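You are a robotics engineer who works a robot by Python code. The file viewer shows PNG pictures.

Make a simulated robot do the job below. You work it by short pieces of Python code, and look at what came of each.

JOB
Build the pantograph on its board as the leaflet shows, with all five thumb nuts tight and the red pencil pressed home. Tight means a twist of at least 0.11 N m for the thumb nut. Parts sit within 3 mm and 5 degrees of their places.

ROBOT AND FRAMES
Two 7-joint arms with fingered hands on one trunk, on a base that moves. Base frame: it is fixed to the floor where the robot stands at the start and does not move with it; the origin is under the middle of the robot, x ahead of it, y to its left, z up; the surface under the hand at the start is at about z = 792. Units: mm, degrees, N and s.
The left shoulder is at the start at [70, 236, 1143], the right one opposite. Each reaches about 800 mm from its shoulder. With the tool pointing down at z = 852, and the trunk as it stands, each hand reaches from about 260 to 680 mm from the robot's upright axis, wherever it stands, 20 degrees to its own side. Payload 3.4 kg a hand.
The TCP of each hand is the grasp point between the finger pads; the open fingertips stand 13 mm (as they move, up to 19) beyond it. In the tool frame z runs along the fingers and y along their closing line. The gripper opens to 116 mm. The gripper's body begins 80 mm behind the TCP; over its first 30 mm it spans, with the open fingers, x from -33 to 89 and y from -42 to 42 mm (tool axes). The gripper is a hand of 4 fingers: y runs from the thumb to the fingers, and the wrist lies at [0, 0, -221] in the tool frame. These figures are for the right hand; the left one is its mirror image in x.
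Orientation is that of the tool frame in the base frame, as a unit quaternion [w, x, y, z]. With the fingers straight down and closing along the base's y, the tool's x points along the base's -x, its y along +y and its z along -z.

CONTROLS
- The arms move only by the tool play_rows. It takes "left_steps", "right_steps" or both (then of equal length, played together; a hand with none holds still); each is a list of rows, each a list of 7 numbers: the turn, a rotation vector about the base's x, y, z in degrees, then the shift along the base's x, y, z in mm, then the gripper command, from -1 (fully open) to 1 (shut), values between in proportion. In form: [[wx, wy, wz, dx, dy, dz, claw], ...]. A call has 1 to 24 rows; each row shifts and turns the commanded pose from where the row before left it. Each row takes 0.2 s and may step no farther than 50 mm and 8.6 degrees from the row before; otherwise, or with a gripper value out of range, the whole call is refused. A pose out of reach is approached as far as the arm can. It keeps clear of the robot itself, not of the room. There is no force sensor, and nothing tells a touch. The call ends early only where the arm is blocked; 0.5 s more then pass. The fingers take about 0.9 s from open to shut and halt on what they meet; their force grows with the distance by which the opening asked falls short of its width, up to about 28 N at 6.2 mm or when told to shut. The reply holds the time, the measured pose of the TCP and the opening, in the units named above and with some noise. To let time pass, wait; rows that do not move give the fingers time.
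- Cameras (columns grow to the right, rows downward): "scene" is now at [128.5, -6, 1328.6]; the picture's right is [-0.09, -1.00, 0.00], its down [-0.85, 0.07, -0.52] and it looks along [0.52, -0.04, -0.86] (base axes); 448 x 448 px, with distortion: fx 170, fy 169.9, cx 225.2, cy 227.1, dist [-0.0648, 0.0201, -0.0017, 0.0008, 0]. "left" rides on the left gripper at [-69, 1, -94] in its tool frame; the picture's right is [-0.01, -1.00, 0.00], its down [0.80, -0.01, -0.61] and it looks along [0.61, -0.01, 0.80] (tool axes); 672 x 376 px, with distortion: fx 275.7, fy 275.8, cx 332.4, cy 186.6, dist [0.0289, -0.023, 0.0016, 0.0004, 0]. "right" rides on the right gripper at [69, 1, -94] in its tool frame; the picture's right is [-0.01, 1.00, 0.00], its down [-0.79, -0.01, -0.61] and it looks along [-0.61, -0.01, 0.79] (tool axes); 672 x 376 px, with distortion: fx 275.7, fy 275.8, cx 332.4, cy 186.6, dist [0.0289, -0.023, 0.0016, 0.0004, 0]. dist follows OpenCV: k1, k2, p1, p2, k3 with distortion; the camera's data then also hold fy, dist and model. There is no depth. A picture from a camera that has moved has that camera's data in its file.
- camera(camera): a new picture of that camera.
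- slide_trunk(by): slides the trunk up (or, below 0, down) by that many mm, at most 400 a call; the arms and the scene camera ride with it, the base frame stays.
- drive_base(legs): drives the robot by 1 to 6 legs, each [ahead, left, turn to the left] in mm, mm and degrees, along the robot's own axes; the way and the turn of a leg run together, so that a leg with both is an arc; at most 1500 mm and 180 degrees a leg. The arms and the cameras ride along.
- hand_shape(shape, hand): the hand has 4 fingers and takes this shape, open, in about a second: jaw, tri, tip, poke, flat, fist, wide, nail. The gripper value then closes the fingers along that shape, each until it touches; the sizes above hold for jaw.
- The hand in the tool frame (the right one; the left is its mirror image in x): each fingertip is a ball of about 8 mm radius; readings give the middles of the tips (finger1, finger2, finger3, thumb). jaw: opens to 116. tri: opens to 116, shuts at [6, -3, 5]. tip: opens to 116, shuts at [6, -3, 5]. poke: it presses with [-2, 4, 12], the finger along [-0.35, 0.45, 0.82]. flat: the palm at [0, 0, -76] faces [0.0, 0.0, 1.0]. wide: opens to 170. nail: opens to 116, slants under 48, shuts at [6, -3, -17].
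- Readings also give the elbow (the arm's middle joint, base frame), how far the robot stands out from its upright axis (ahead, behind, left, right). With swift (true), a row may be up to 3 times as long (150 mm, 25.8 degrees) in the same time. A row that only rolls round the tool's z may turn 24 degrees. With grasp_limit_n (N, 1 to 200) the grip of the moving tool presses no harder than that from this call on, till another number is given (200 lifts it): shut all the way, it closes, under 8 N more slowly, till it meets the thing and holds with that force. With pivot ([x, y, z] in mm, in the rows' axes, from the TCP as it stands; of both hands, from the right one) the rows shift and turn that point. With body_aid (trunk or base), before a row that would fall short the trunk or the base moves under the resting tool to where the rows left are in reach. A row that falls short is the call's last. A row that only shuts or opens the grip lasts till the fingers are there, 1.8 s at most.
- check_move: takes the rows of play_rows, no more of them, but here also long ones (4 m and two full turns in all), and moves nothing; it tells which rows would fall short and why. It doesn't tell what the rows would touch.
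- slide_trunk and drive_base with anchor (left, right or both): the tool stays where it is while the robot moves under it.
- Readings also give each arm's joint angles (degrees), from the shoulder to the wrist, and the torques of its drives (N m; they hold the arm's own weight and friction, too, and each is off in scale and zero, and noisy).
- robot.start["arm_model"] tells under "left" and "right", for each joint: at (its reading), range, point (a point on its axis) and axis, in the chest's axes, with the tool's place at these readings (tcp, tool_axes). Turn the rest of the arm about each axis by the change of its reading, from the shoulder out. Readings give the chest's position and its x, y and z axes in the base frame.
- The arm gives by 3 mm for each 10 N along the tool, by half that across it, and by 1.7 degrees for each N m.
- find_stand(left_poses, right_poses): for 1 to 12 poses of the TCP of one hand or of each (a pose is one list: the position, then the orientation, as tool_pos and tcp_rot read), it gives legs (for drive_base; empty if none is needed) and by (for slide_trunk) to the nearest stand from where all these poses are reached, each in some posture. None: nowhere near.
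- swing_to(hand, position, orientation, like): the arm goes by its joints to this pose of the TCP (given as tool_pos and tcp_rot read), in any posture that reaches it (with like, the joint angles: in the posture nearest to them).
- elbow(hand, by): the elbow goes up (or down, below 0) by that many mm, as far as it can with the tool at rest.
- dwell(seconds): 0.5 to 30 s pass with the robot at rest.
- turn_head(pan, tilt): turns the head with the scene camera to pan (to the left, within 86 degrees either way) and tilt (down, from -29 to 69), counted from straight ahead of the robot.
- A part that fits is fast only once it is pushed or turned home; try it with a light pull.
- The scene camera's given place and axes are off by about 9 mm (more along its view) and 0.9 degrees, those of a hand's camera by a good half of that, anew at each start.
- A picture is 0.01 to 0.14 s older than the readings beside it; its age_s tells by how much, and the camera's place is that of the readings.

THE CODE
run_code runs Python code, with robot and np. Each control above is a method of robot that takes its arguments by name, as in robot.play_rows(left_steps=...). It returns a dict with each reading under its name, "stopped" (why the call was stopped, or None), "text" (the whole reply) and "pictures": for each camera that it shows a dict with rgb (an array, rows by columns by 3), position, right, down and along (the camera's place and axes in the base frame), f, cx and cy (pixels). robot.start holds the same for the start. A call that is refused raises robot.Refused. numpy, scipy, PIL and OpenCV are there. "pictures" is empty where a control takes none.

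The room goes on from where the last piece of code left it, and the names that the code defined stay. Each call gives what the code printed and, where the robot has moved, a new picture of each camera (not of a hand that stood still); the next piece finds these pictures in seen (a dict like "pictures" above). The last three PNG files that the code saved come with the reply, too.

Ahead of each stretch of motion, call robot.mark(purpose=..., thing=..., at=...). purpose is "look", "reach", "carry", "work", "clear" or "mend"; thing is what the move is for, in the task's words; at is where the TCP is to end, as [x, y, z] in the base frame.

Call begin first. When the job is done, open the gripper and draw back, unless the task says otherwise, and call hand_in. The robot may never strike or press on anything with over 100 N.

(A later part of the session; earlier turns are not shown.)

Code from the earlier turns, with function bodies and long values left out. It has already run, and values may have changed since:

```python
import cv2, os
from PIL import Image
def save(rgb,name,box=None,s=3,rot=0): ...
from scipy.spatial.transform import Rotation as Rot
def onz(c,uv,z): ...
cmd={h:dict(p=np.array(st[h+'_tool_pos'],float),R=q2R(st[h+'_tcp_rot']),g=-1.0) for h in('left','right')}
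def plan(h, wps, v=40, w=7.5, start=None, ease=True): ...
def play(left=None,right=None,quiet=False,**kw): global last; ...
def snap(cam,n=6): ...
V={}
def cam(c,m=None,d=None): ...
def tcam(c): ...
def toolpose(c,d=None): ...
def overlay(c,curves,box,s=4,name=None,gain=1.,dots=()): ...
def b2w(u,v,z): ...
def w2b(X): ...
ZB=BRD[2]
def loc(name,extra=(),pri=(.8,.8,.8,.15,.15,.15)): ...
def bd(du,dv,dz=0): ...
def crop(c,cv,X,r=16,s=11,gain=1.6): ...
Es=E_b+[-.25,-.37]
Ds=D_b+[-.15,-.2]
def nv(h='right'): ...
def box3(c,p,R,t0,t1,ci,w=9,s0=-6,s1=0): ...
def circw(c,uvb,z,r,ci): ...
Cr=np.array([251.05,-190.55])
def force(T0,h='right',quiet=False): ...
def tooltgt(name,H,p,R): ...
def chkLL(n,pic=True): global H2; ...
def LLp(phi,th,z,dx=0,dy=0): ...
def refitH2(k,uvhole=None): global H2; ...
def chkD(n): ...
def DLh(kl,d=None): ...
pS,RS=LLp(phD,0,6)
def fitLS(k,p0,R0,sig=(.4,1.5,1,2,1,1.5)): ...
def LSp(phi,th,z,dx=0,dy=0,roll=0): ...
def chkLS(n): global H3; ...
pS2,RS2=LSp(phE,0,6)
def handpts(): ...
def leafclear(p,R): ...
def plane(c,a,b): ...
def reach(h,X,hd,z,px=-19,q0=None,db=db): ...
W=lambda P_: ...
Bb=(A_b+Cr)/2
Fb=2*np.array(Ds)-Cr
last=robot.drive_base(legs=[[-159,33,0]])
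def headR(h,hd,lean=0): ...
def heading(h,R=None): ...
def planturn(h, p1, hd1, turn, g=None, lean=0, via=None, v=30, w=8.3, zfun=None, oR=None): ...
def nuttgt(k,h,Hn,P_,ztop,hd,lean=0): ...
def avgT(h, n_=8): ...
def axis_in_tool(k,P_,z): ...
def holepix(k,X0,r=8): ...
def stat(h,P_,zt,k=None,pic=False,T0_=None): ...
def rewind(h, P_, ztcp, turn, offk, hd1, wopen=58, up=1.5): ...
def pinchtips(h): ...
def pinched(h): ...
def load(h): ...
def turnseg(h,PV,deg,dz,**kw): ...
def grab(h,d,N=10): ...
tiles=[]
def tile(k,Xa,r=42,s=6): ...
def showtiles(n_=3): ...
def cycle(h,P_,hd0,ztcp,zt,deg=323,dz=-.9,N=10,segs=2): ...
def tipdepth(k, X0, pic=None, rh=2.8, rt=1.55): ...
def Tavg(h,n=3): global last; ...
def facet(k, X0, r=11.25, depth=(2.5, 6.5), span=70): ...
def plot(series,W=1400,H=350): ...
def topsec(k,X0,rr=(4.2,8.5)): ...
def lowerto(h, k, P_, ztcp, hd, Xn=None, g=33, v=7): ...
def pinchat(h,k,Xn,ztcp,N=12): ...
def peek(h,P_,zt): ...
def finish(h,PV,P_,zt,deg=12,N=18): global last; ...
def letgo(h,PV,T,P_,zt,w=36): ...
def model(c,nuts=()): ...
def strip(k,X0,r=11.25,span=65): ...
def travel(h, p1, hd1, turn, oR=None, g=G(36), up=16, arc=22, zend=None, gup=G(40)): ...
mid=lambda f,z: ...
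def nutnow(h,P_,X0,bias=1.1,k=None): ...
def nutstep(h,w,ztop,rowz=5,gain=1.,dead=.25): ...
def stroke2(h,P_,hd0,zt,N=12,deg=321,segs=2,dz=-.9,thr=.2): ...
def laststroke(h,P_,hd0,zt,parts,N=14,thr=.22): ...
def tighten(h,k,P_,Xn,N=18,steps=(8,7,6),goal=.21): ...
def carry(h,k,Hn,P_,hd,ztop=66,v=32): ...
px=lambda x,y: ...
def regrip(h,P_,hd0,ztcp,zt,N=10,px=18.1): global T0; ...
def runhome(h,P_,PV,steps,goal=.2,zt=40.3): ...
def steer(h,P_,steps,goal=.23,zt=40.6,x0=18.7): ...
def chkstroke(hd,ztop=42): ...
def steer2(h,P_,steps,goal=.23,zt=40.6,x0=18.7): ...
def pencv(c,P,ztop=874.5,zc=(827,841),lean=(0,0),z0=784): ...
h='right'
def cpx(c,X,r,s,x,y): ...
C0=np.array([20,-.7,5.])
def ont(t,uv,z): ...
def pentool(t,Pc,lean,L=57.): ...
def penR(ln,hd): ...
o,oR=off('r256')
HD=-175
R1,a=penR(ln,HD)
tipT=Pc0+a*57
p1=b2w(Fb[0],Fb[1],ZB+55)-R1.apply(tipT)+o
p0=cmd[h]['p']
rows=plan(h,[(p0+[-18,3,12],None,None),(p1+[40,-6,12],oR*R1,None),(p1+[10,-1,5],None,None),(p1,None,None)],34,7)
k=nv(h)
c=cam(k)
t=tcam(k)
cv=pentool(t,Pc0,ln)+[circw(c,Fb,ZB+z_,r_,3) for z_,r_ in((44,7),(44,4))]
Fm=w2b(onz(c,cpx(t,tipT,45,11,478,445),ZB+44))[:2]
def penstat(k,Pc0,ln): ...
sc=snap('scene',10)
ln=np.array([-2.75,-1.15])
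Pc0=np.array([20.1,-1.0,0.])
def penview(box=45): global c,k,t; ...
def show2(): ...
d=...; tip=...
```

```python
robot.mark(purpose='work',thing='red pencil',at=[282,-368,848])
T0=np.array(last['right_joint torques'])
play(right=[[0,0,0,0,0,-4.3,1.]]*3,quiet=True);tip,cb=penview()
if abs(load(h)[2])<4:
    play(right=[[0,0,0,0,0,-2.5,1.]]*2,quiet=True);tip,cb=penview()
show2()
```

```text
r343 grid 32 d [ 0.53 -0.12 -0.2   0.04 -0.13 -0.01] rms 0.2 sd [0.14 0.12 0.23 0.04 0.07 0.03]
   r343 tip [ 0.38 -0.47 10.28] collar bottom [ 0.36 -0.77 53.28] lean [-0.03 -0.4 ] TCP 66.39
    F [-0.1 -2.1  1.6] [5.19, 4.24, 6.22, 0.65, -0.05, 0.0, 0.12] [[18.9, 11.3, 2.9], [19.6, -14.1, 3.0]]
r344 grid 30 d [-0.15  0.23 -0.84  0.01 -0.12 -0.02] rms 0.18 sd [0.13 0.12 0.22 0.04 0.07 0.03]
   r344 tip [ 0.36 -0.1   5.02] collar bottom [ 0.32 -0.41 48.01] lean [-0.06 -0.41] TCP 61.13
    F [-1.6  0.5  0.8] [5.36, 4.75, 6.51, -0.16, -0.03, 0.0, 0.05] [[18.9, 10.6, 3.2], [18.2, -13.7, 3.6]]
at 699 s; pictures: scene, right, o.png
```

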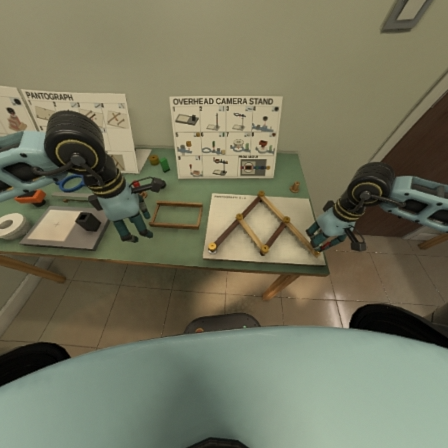

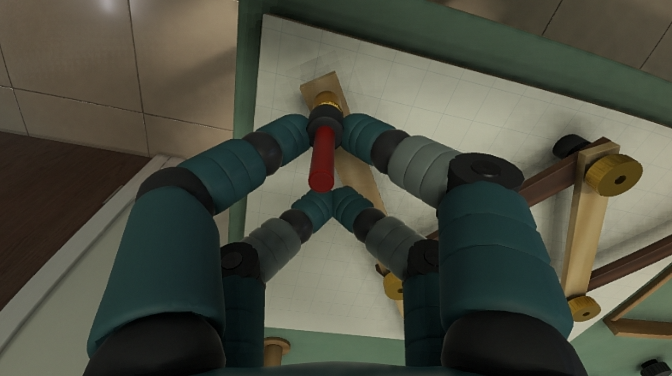

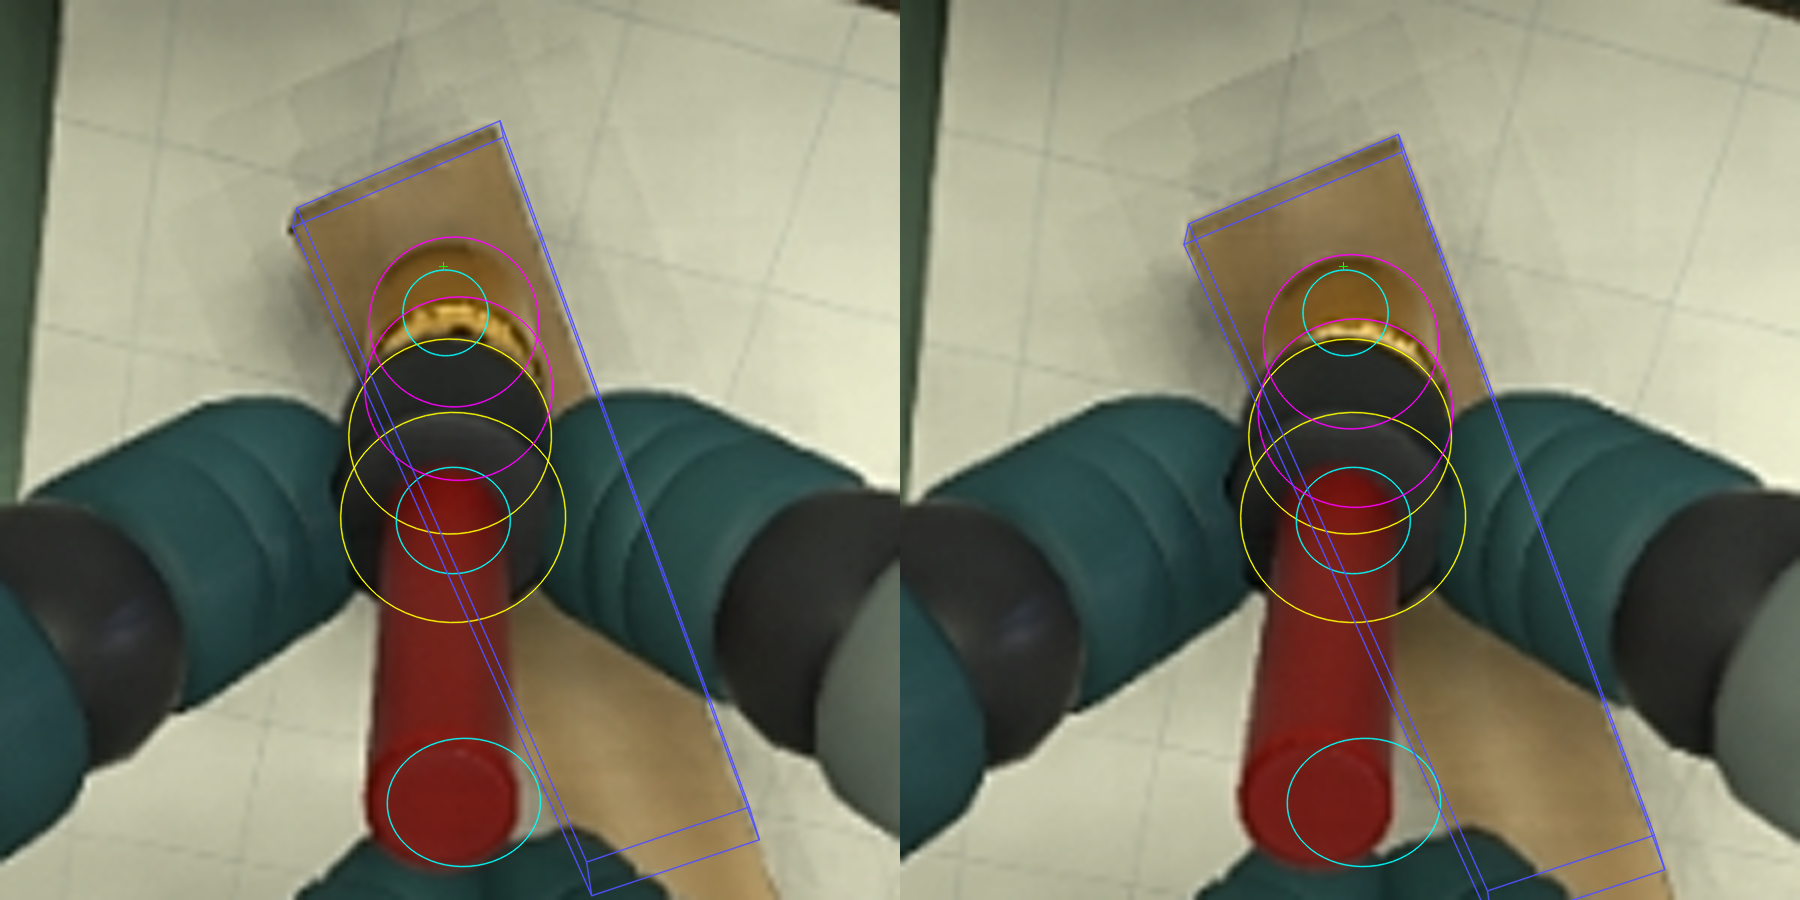

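```python
d=cmd[h]['R'].apply([0,1.3,0])
play(right=[[0,0,0,float(d[0]),float(d[1]),-1,1.],[0,0,0,0,0,-1.5,1.]],quiet=True);tip,cb=penview()
if abs(load(h)[2])<4:
    play(right=[[0,0,0,0,0,-1.25,1.]]*2,quiet=True);tip,cb=penview()
show2()
```

```text
r345 grid 32 d [-0.12  0.53 -0.59  0.01 -0.07  0.05] rms 0.22 sd [0.13 0.12 0.22 0.04 0.07 0.03]
   r345 tip [0.15 0.89 3.07] collar bottom [ 0.1   0.57 46.07] lean [-0.07 -0.42] TCP 59.19
    F [-1.6 -2.3  0.7] [5.31, 4.03, 6.7, 0.47, -0.02, -0.07, 0.11] [[18.9, 10.6, 3.2], [18.2, -13.7, 3.6]]
r346 grid 32 d [-0.55  0.67  0.31 -0.06 -0.16 -0.  ] rms 0.19 sd [0.13 0.11 0.22 0.04 0.07 0.03]
   r346 tip [0.11 0.8  1.26] collar bottom [ 0.06  0.49 44.26] lean [-0.06 -0.42] TCP 57.38
    F [1.4 0.4 1.4] [4.88, 4.94, 6.44, 0.47, -0.11, 0.01, -0.01] [[18.9, 10.6, 3.2], [18.2, -13.7, 3.6]]
at 701 s; pictures: scene, right, o.png
```

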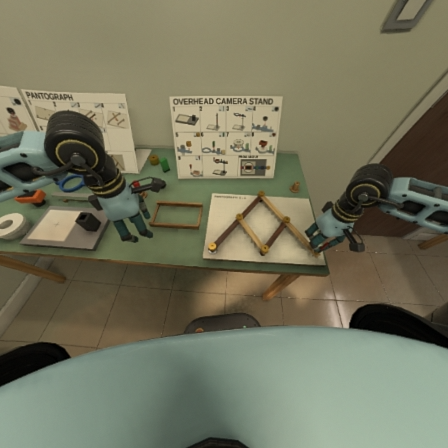

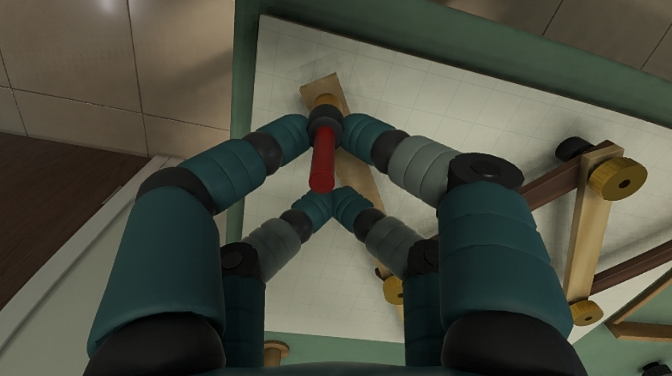

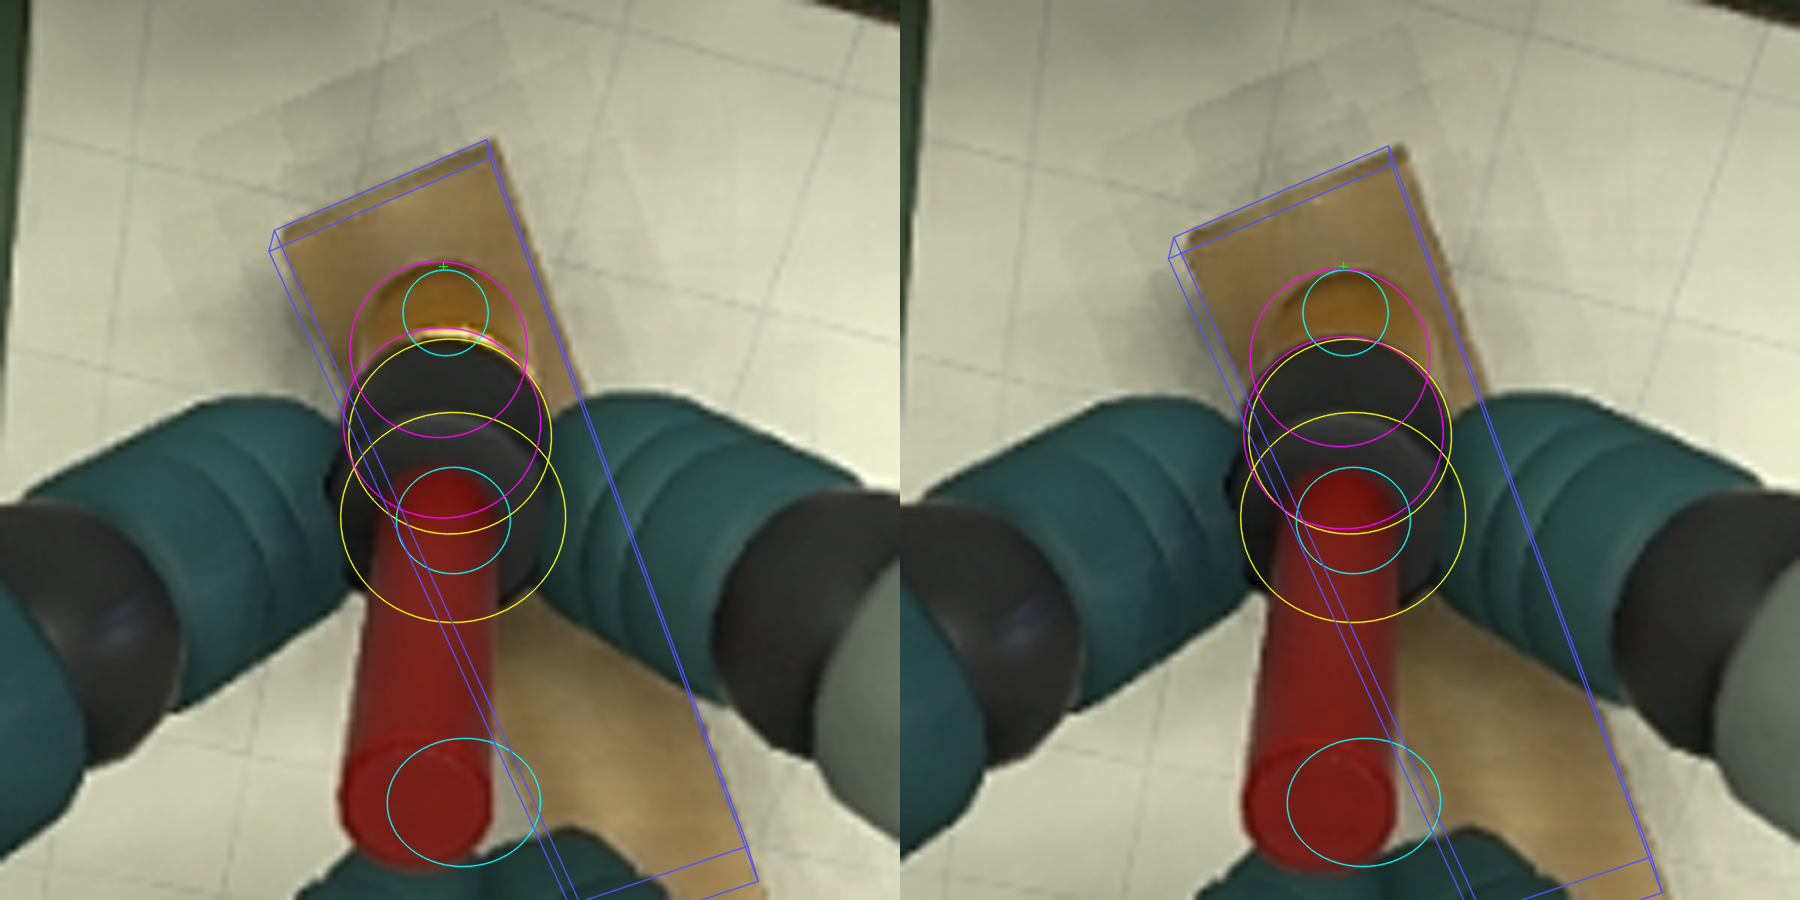

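```python
ln=np.array([-2.75,1.25]);Pc0=np.array([20.1,-1.8,0.]);tip,cb=penstat(k,Pc0,ln)
piv=Pc0+np.r_[np.tan(np.radians(ln)),1]*14;r=cmd[h]['R'].apply(piv);rv=np.array([-2.6,0,0]);d=r-Rot.from_rotvec(rv,degrees=True).apply(r)+[0,-.4,0]
play(right=[[*(rv/2),d[0]/2,d[1]/2,d[2]/2-.7,1.]]*2,quiet=True);tip,cb=penview()
if abs(load(h)[2])<8:
    play(right=[[0,0,0,0,0,-1.,1.]]*2,quiet=True);tip,cb=penview()
show2()
```

```text
r346 tip [-0.28  2.33  1.31] collar bottom [ 0.12  0.28 44.26] lean [ 0.53 -2.74] TCP 57.38
r347 grid 29 d [ 0.04  0.25 -0.79  0.02 -0.01 -0.05] rms 0.17 sd [0.12 0.12 0.22 0.04 0.07 0.03]
   r347 tip [-0.35  0.13 -0.21] collar bottom [-0.02 -0.02 42.79] lean [ 0.43 -0.2 ] TCP 55.66
    F [-1.1 -2.5  1.1] [5.52, 4.06, 6.13, 0.55, -0.09, 0.16, 0.08] [[18.9, 10.6, 3.2], [18.5, -14.1, 4.3]]
r348 grid 28 d [-0.09  0.26 -0.42  0.   -0.07 -0.07] rms 0.18 sd [0.13 0.13 0.22 0.04 0.07 0.04]
   r348 tip [-0.53 -0.15 -1.01] collar bottom [-0.2  -0.23 41.99] lean [ 0.44 -0.11] TCP 54.85
    F [-3.3 -2.1  2.9] [5.14, 3.91, 5.89, -0.03, -0.11, 0.08, 0.05] [[18.9, 10.6, 3.2], [18.5, -14.1, 4.3]]
at 702 s; pictures: scene, o.png
```

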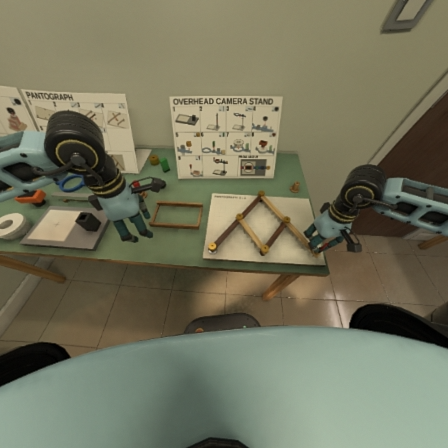

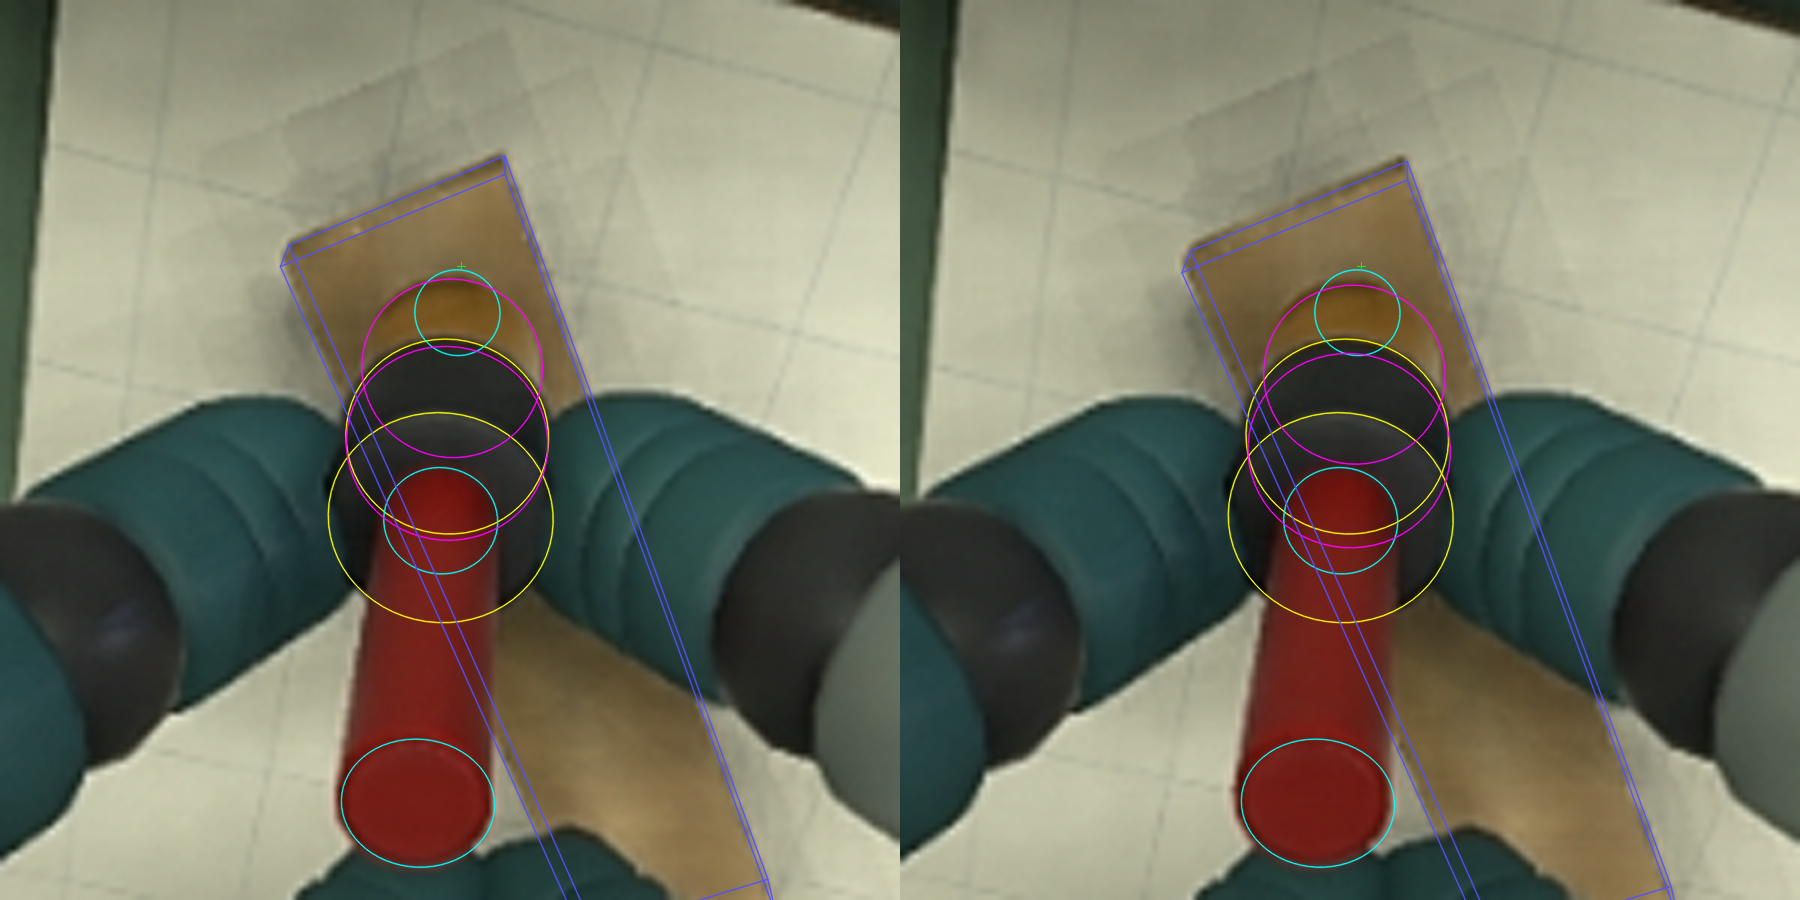

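```python
for i in range(4):
    play(right=[[0,0,0,0,0,-1.,1.]]*2,quiet=True,grasp_limit_n=24);tip,cb=penview()
    if abs(load(h)[2])>13 or last['stopped']: break
show2()
```

```text
r349 grid 34 d [ 0.25  1.01 -0.07 -0.04 -0.09 -0.03] rms 0.2 sd [0.12 0.11 0.21 0.04 0.06 0.03]
   r349 tip [ 0.42 -0.13 -1.9 ] collar bottom [ 0.81 -0.16 41.1 ] lean [ 0.53 -0.03] TCP 53.93
    F [-2.1 -2.3  6.8] [4.53, 3.81, 4.55, 0.12, -0.06, -0.02, 0.07] [[18.9, 10.6, 3.2], [18.2, -13.7, 2.9]]
r350 grid 31 d [-0.03  0.04 -0.43 -0.05 -0.05  0.  ] rms 0.18 sd [0.12 0.11 0.21 0.04 0.07 0.03]
   r350 tip [-0.3   0.04 -2.23] collar bottom [ 0.12  0.07 40.77] lean [0.56 0.03] TCP 53.57
    F [ 2.1 -1.5 13.4] [2.9, 4.24, 2.72, 0.5, -0.19, -0.2, 0.11] [[18.9, 10.6, 3.2], [18.2, -13.7, 2.9]]
at 704 s; pictures: scene, o.png
```

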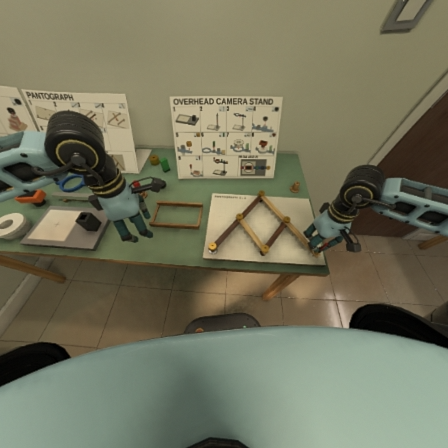

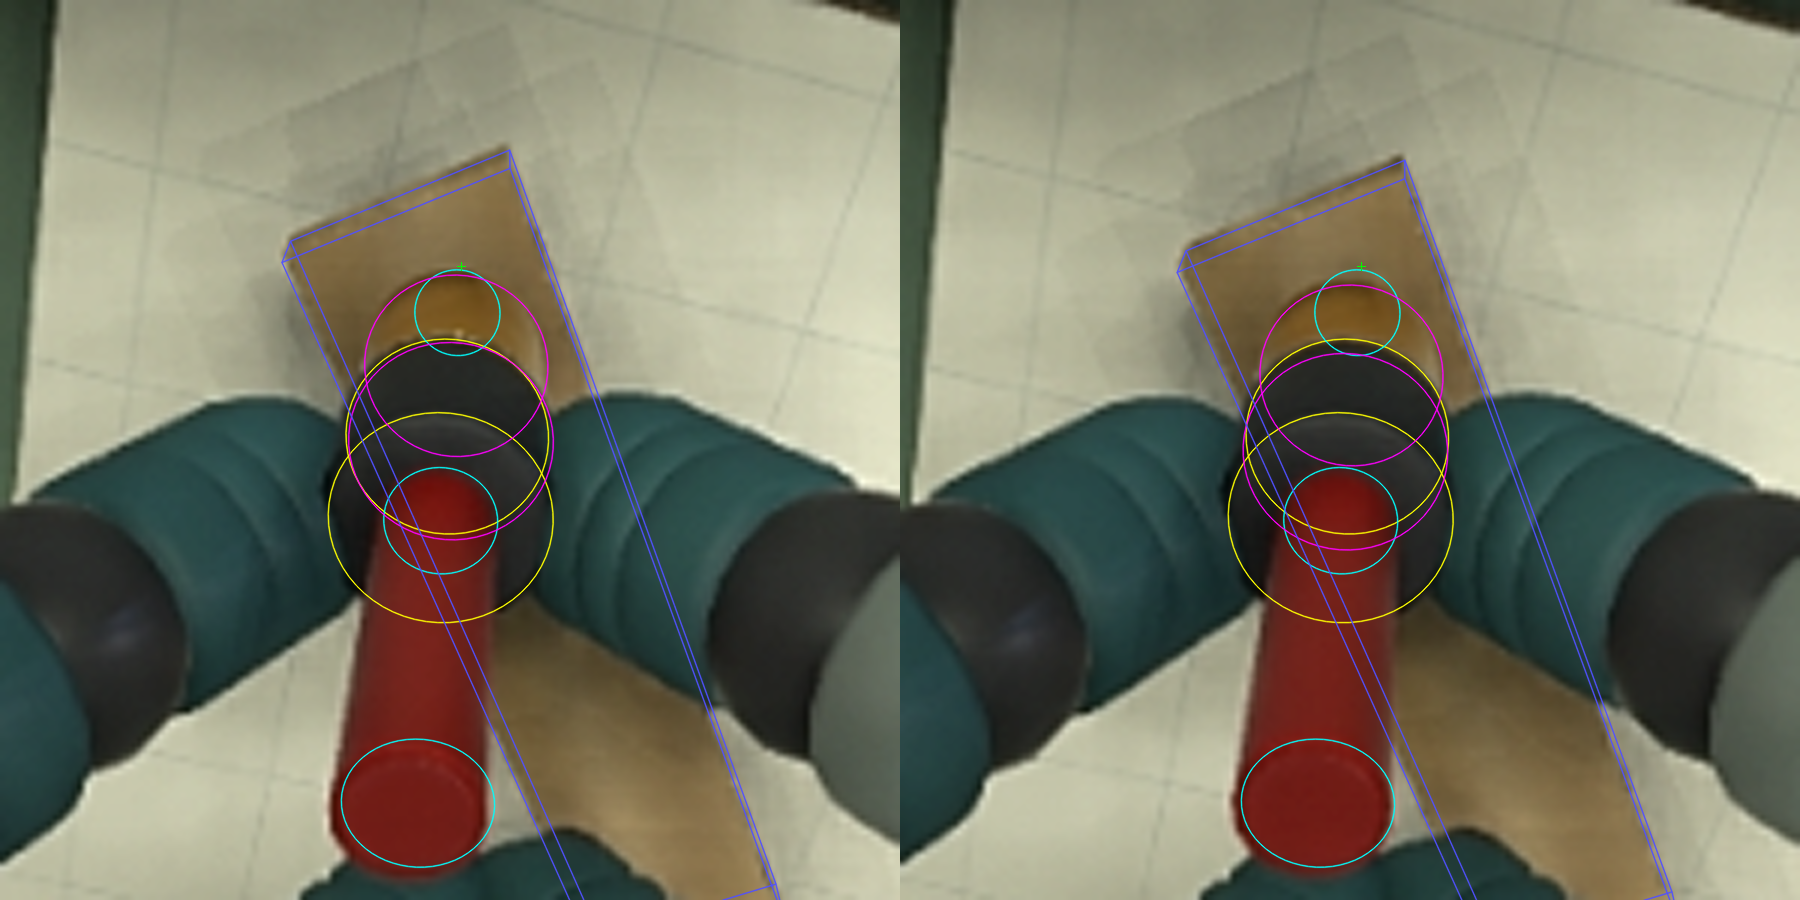

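```python
for dz_ in(5,2.5,2.5):
    play(right=[[0,0,0,0,0,dz_/2,1.]]*2,quiet=True);tip,cb=penview()
    if load(h)[2]<-6: break
show2()
```

```text
r351 grid 30 d [-0.14  0.06 -0.4  -0.04 -0.03 -0.13] rms 0.2 sd [0.12 0.11 0.21 0.04 0.07 0.03]
   r351 tip [-0.42 -0.22 -1.38] collar bottom [ 0.03 -0.24 41.62] lean [ 0.61 -0.03] TCP 54.41
    F [ 2.3  0.6 -1.1] [6.07, 5.15, 6.49, 0.65, 0.09, -0.02, 0.09] [[18.9, 10.6, 3.2], [18.2, -13.7, 2.9]]
r352 grid 29 d [-0.19  0.55 -0.18 -0.01 -0.04 -0.08] rms 0.18 sd [0.12 0.12 0.23 0.04 0.07 0.03]
   r352 tip [-0.43 -0.3   0.17] collar bottom [-0.09 -0.4  43.17] lean [ 0.45 -0.13] TCP 56.03
    F [ 1.2  0.  -2.3] [6.41, 4.98, 6.83, 0.58, 0.01, 0.12, 0.08] [[18.9, 10.6, 3.2], [18.2, -13.7, 2.9]]
r353 grid 26 d [-0.66  0.27 -0.47  0.02 -0.07 -0.06] rms 0.17 sd [0.13 0.12 0.23 0.04 0.07 0.04]
   r353 tip [-0.62 -0.08  2.64] collar bottom [-0.3  -0.15 45.64] lean [ 0.42 -0.1 ] TCP 58.51
    F [-1.9 -2.4 -2.6] [6.5, 4.1, 6.85, 0.48, 0.14, 0.2, 0.11] [[18.9, 10.6, 3.2], [18.2, -13.7, 2.9]]
at 705 s; pictures: scene, right, o.png
```

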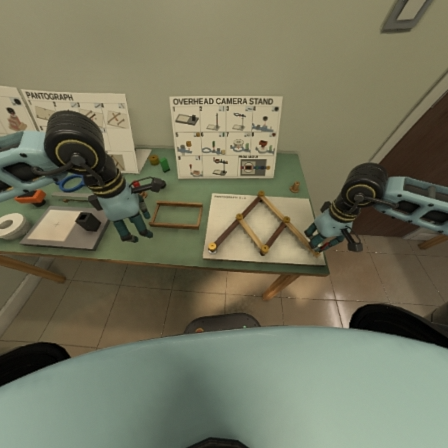

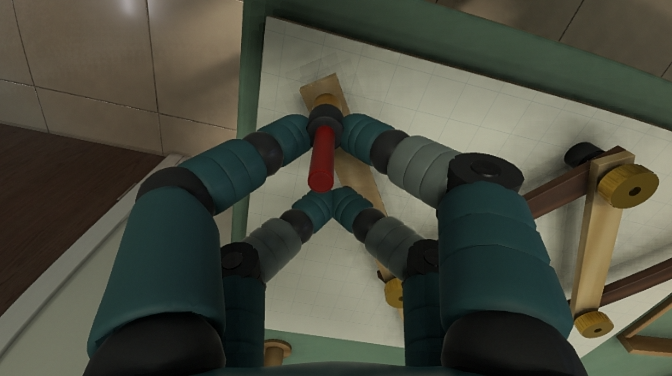

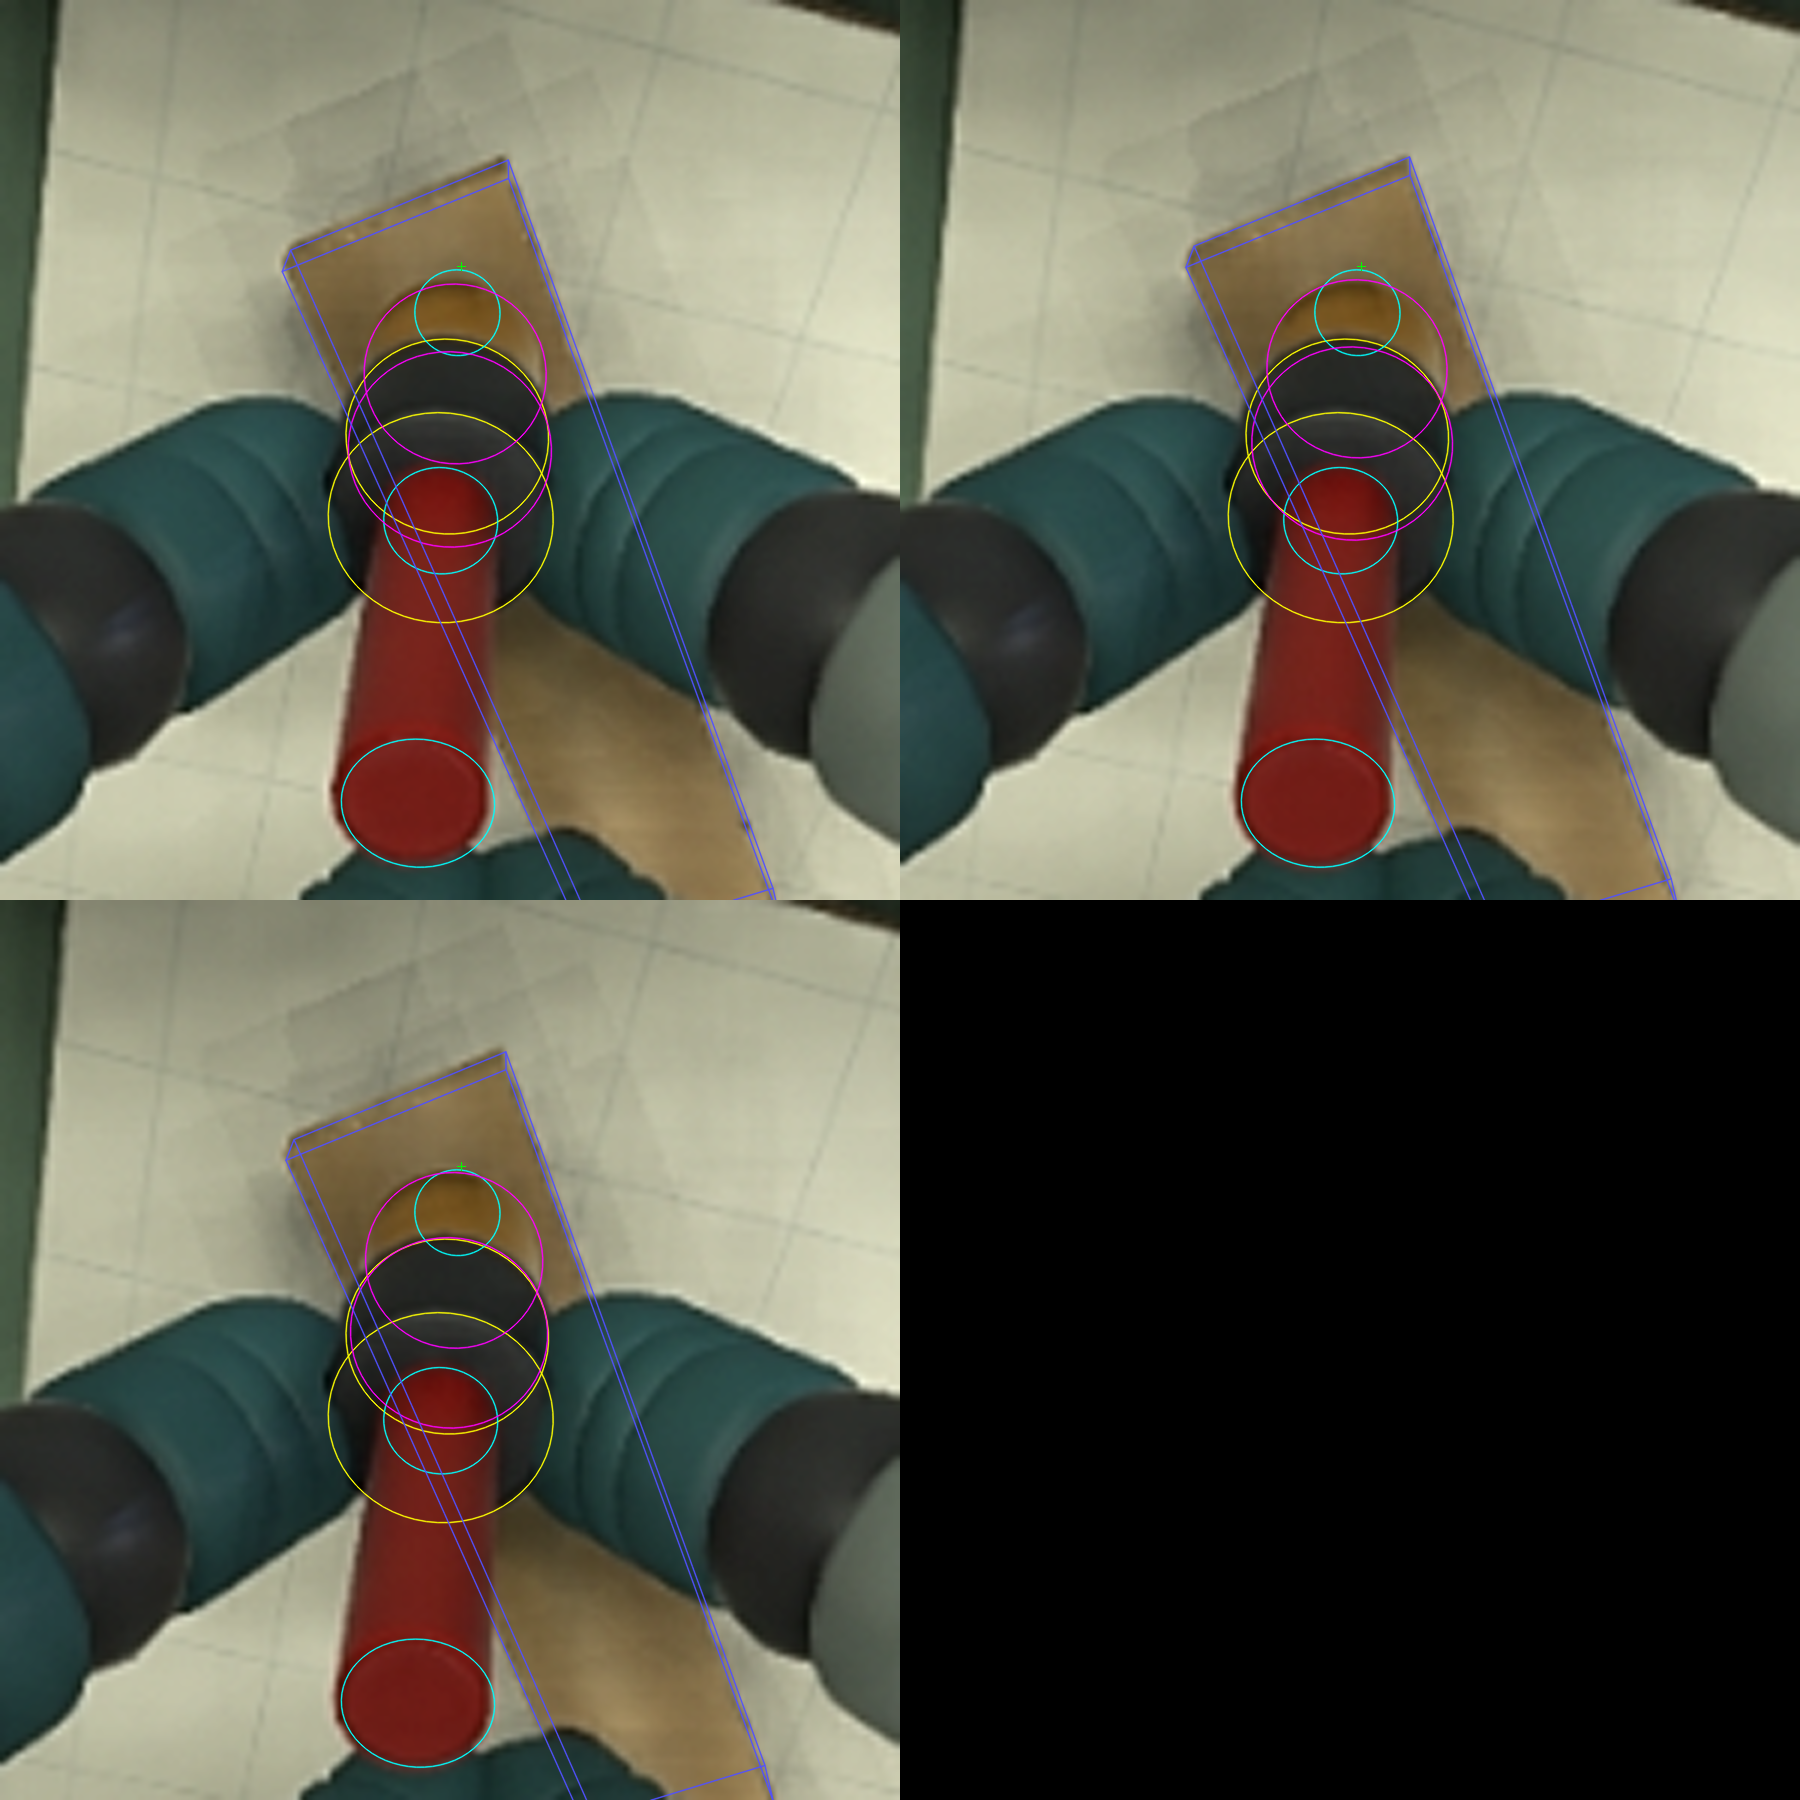

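```python
play(right=[[0,0,0,0,0,1.5,1.]]*2,quiet=True);tip,cb=penview();tiles.clear()
ims=[]
for k_ in ['r343','r344','r345','r346','r348','r350','r351','r352','r353',k]:
    c_=cam(k_);cv=[circw(c_,Fm,ZB+z_,r_,3) for z_,r_ in((28,7),)]+box3(c_,b2w(Fm[0],Fm[1],ZB+28),RS,-12,60,5)
    im=overlay(c_,cv,(295,62,355,122),6,gain=1.5);cv2.putText(im,k_+' %.1f'%(toolpose(V[k_])[0][2]-ZB),(5,20),0,.6,(255,0,0),2);ims.append(im)
Image.fromarray(np.vstack([np.hstack(ims[:5]),np.hstack(ims[5:])])).save('a.png')
```

```text
r354 grid 29 d [ 0.79  0.11 -0.72 -0.04 -0.12 -0.05] rms 0.17 sd [0.13 0.12 0.24 0.04 0.07 0.03]
   r354 tip [-0.57 -0.09  5.38] collar bottom [-0.29 -0.18 48.38] lean [ 0.38 -0.13] TCP 61.27
    F [ 2.3  0.1 -2.6] [6.57, 5.07, 6.51, 0.79, 0.13, 0.21, 0.06] [[18.9, 10.6, 3.2], [18.2, -13.7, 2.9]]
at 706 s; pictures: scene, a.png
```

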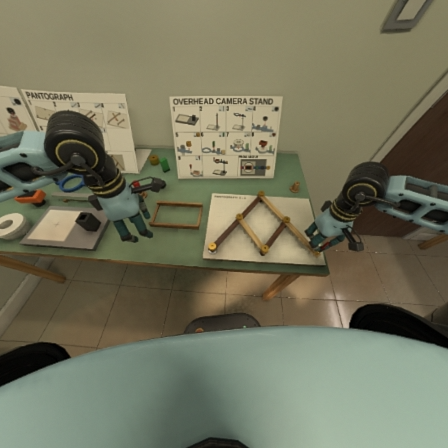

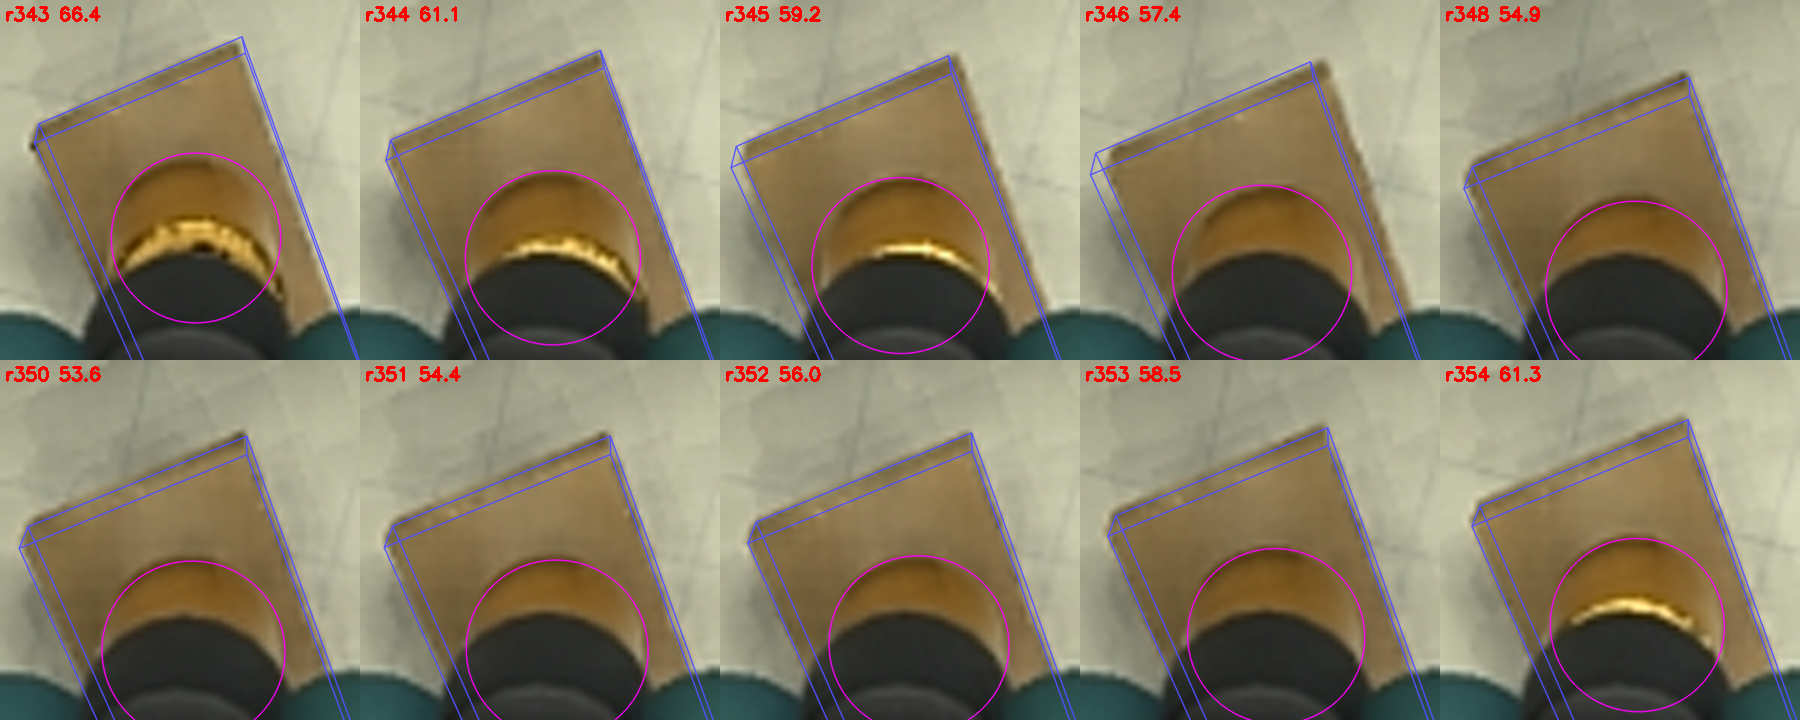

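```python
def zoomF(ks_,name='a.png'):
    ims=[]
    for k_ in ks_:
        c_=cam(k_);t_=tcam(k_);cv=[circw(c_,Fm,ZB+28,7,3)]+box3(c_,b2w(Fm[0],Fm[1],ZB+28),RS,-12,60,5)+pentool(t_,Pc0,ln)[:1]
        im=overlay(c_,cv,(295,62,355,202),6,gain=1.5);cv2.putText(im,k_+' %.1f'%(toolpose(V[k_])[0][2]-ZB),(5,20),0,.6,(255,0,0),2);ims.append(im)
    while len(ims)%5: ims.append(np.zeros_like(ims[0]))
    Image.fromarray(np.vstack([np.hstack(ims[i:i+5]) for i in range(0,len(ims),5)])).save(name)
robot.mark(purpose='work',thing='red pencil',at=[282,-368,843])
kk=[]
play(right=[[0,0,0,0,0,z_,1.] for z_ in(-3,-3,-2.5,-2,-1.5,-1)],quiet=True,grasp_limit_n=200);tip,cb=penview();kk.append(k)
for i in range(4):
    if load(h)[2]>24 or last['stopped']: break
    play(right=[[0,0,0,0,0,-.8,1.]]*2,quiet=True);tip,cb=penview();kk.append(k)
tiles.clear();zoomF(kk)
```

```text
r355 grid 30 d [ 0.    0.5   0.22  0.06 -0.11 -0.05] rms 0.22 sd [0.12 0.11 0.22 0.04 0.07 0.03]
   r355 tip [-0.09  0.72 -2.4 ] collar bottom [ 0.41  0.74 40.59] lean [0.68 0.03] TCP 53.36
    F [-0.8 -3.  13.9] [3.1, 3.63, 3.05, 0.2, -0.42, -0.36, 0.16] [[18.9, 10.6, 3.2], [17.7, -13.0, 2.8]]
r356 grid 29 d [-0.08  0.59  0.2   0.04 -0.11 -0.05] rms 0.18 sd [0.12 0.11 0.22 0.04 0.07 0.03]
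   r356 tip [-0.15  0.59 -2.63] collar bottom [ 0.37  0.65 40.37] lean [0.69 0.07] TCP 53.13
    F [ 1.3  0.8 15.9] [2.28, 4.68, 2.33, -0.24, -0.3, -0.32, 0.07] [[18.9, 10.6, 3.2], [17.7, -13.0, 2.8]]
r357 grid 32 d [ 0.47  1.18  0.36 -0.07 -0.14  0.02] rms 0.2 sd [0.12 0.11 0.22 0.04 0.07 0.03]
   r357 tip [ 0.03  0.94 -3.73] collar bottom [ 0.6   1.04 39.27] lean [0.75 0.13] TCP 52.00
    F [ 0.6 -0.4 18.5] [1.52, 4.19, 1.68, -0.21, -0.17, -0.39, 0.07] [[18.8, 9.6, 2.5], [17.7, -13.0, 2.8]]
r358 grid 29 d [ 0.44  1.02 -0.36 -0.05 -0.07 -0.03] rms 0.19 sd [0.13 0.13 0.22 0.05 0.07 0.04]
   r358 tip [-0.49  1.14 -4.29] collar bottom [ 0.04  1.24 38.71] lean [0.7  0.14] TCP 51.46
    F [-1.9 -3.6 22.8] [0.95, 3.13, 0.49, -0.29, -0.27, -0.38, 0.17] [[18.8, 9.6, 2.5], [17.7, -13.0, 2.8]]
r359 grid 27 d [ 0.64 -0.27  0.18 -0.02  0.   -0.02] rms 0.18 sd [0.12 0.14 0.22 0.06 0.07 0.04]
   r359 tip [  1.58   0.24 -11.49] collar bottom [ 1.95  0.18 31.51] lean [ 0.49 -0.08] TCP 44.35
    F [ 4.   0.4 -0.6] [5.38, 5.23, 5.62, 0.99, 0.34, 0.48, 0.05] [[19.4, 12.6, 4.3], [18.0, -10.2, 5.5]]
at 711 s; pictures: scene, right, a.png
```

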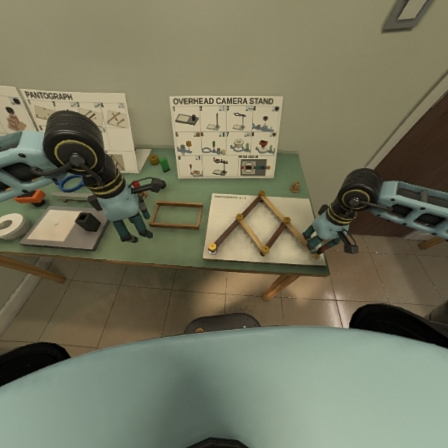

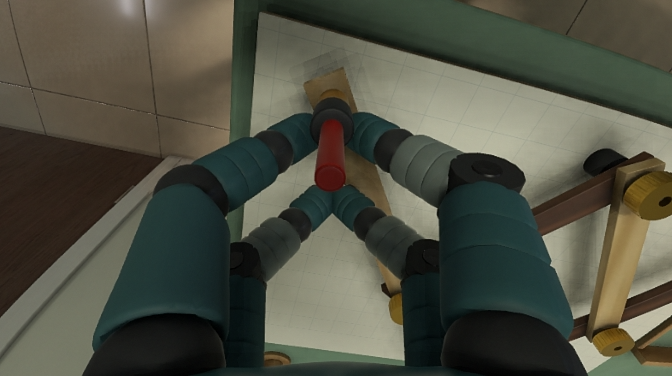

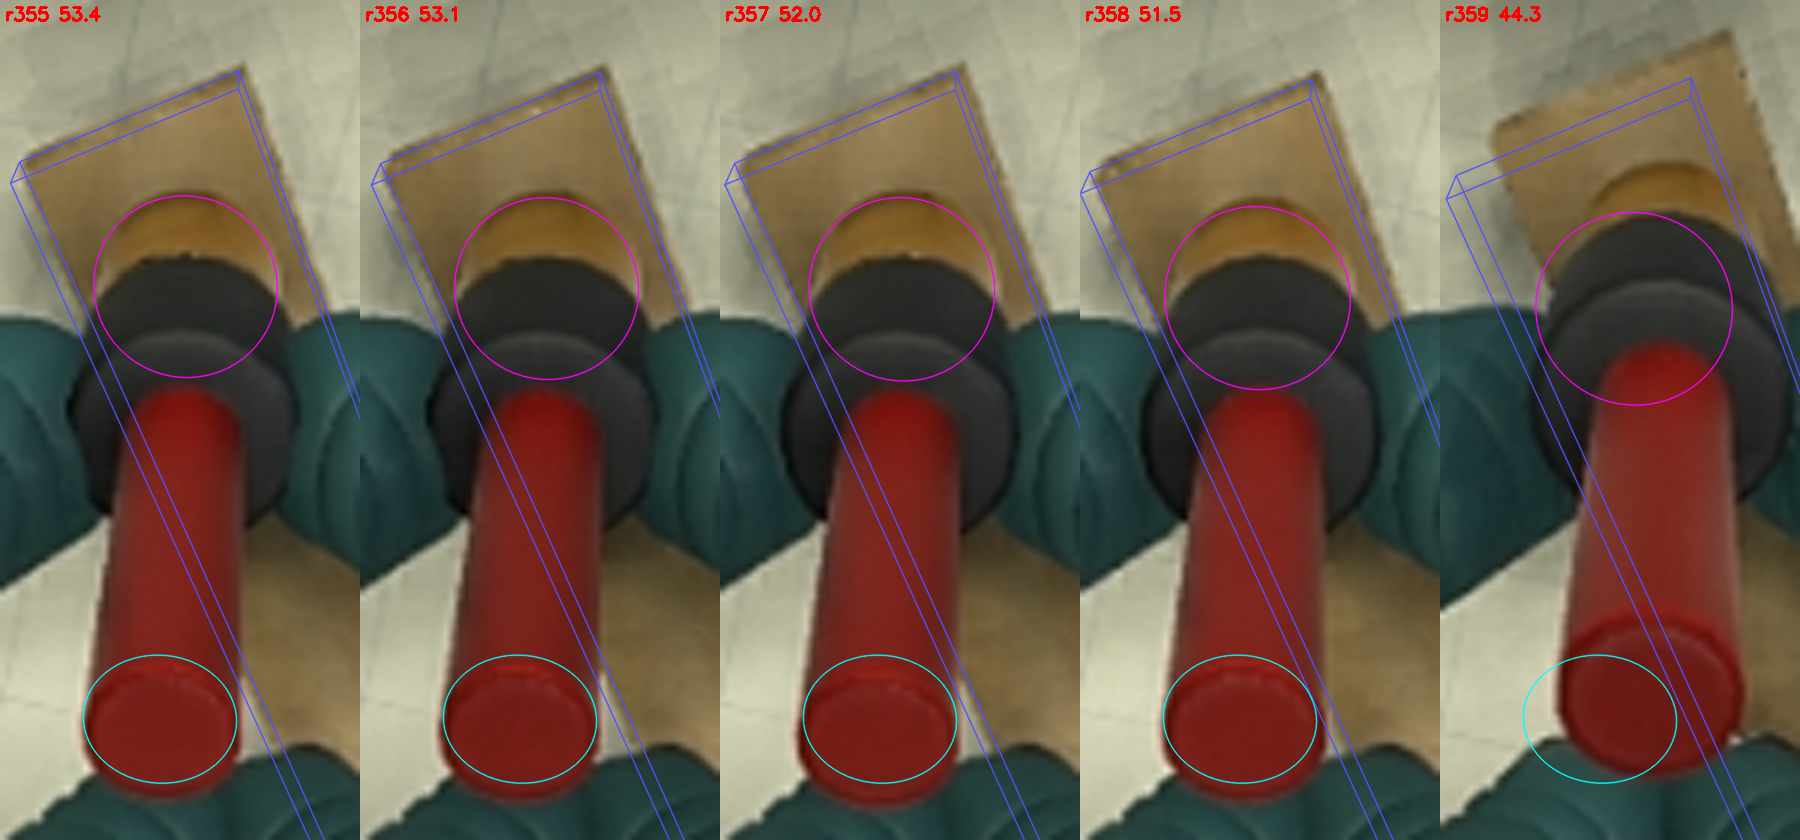

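```python
print(last['right_fingertips'],last['right_joint torques'])
def frameview(k_,name,box=(240,0,672,376),s=4.4):
    c_=cam(k_);cv=[circw(c_,P_,ZB+z_,11.25,2) for P_,z_ in((Cr,40.3),(Bb,40.3),(Ds,40.3),(Es,40.3))]+box3(c_,b2w(Fm[0],Fm[1],ZB+28),RS,-12,200,5)+box3(c_,pS2,RS2,-152,12,1)+[circw(c_,Es,ZB+z_,7,4) for z_ in(0,10)]
    Image.fromarray(overlay(c_,cv,box,s,gain=1.5)).save(name)
frameview('r358','a.png');frameview(k,'b.png')
sc=snap('scene',10);save(sc['rgb'],'c.png',box=(195,180,345,280),s=10)
```

```text
[[19.4, 12.6, 4.3], [-18.9, 6.4, 5.4], [-18.8, -6.1, 4.7], [18.0, -10.2, 5.5]] [5.38, 5.23, 5.62, 0.99, 0.34, 0.48, 0.05]
at 711 s; pictures: a.png, b.png, c.png
```

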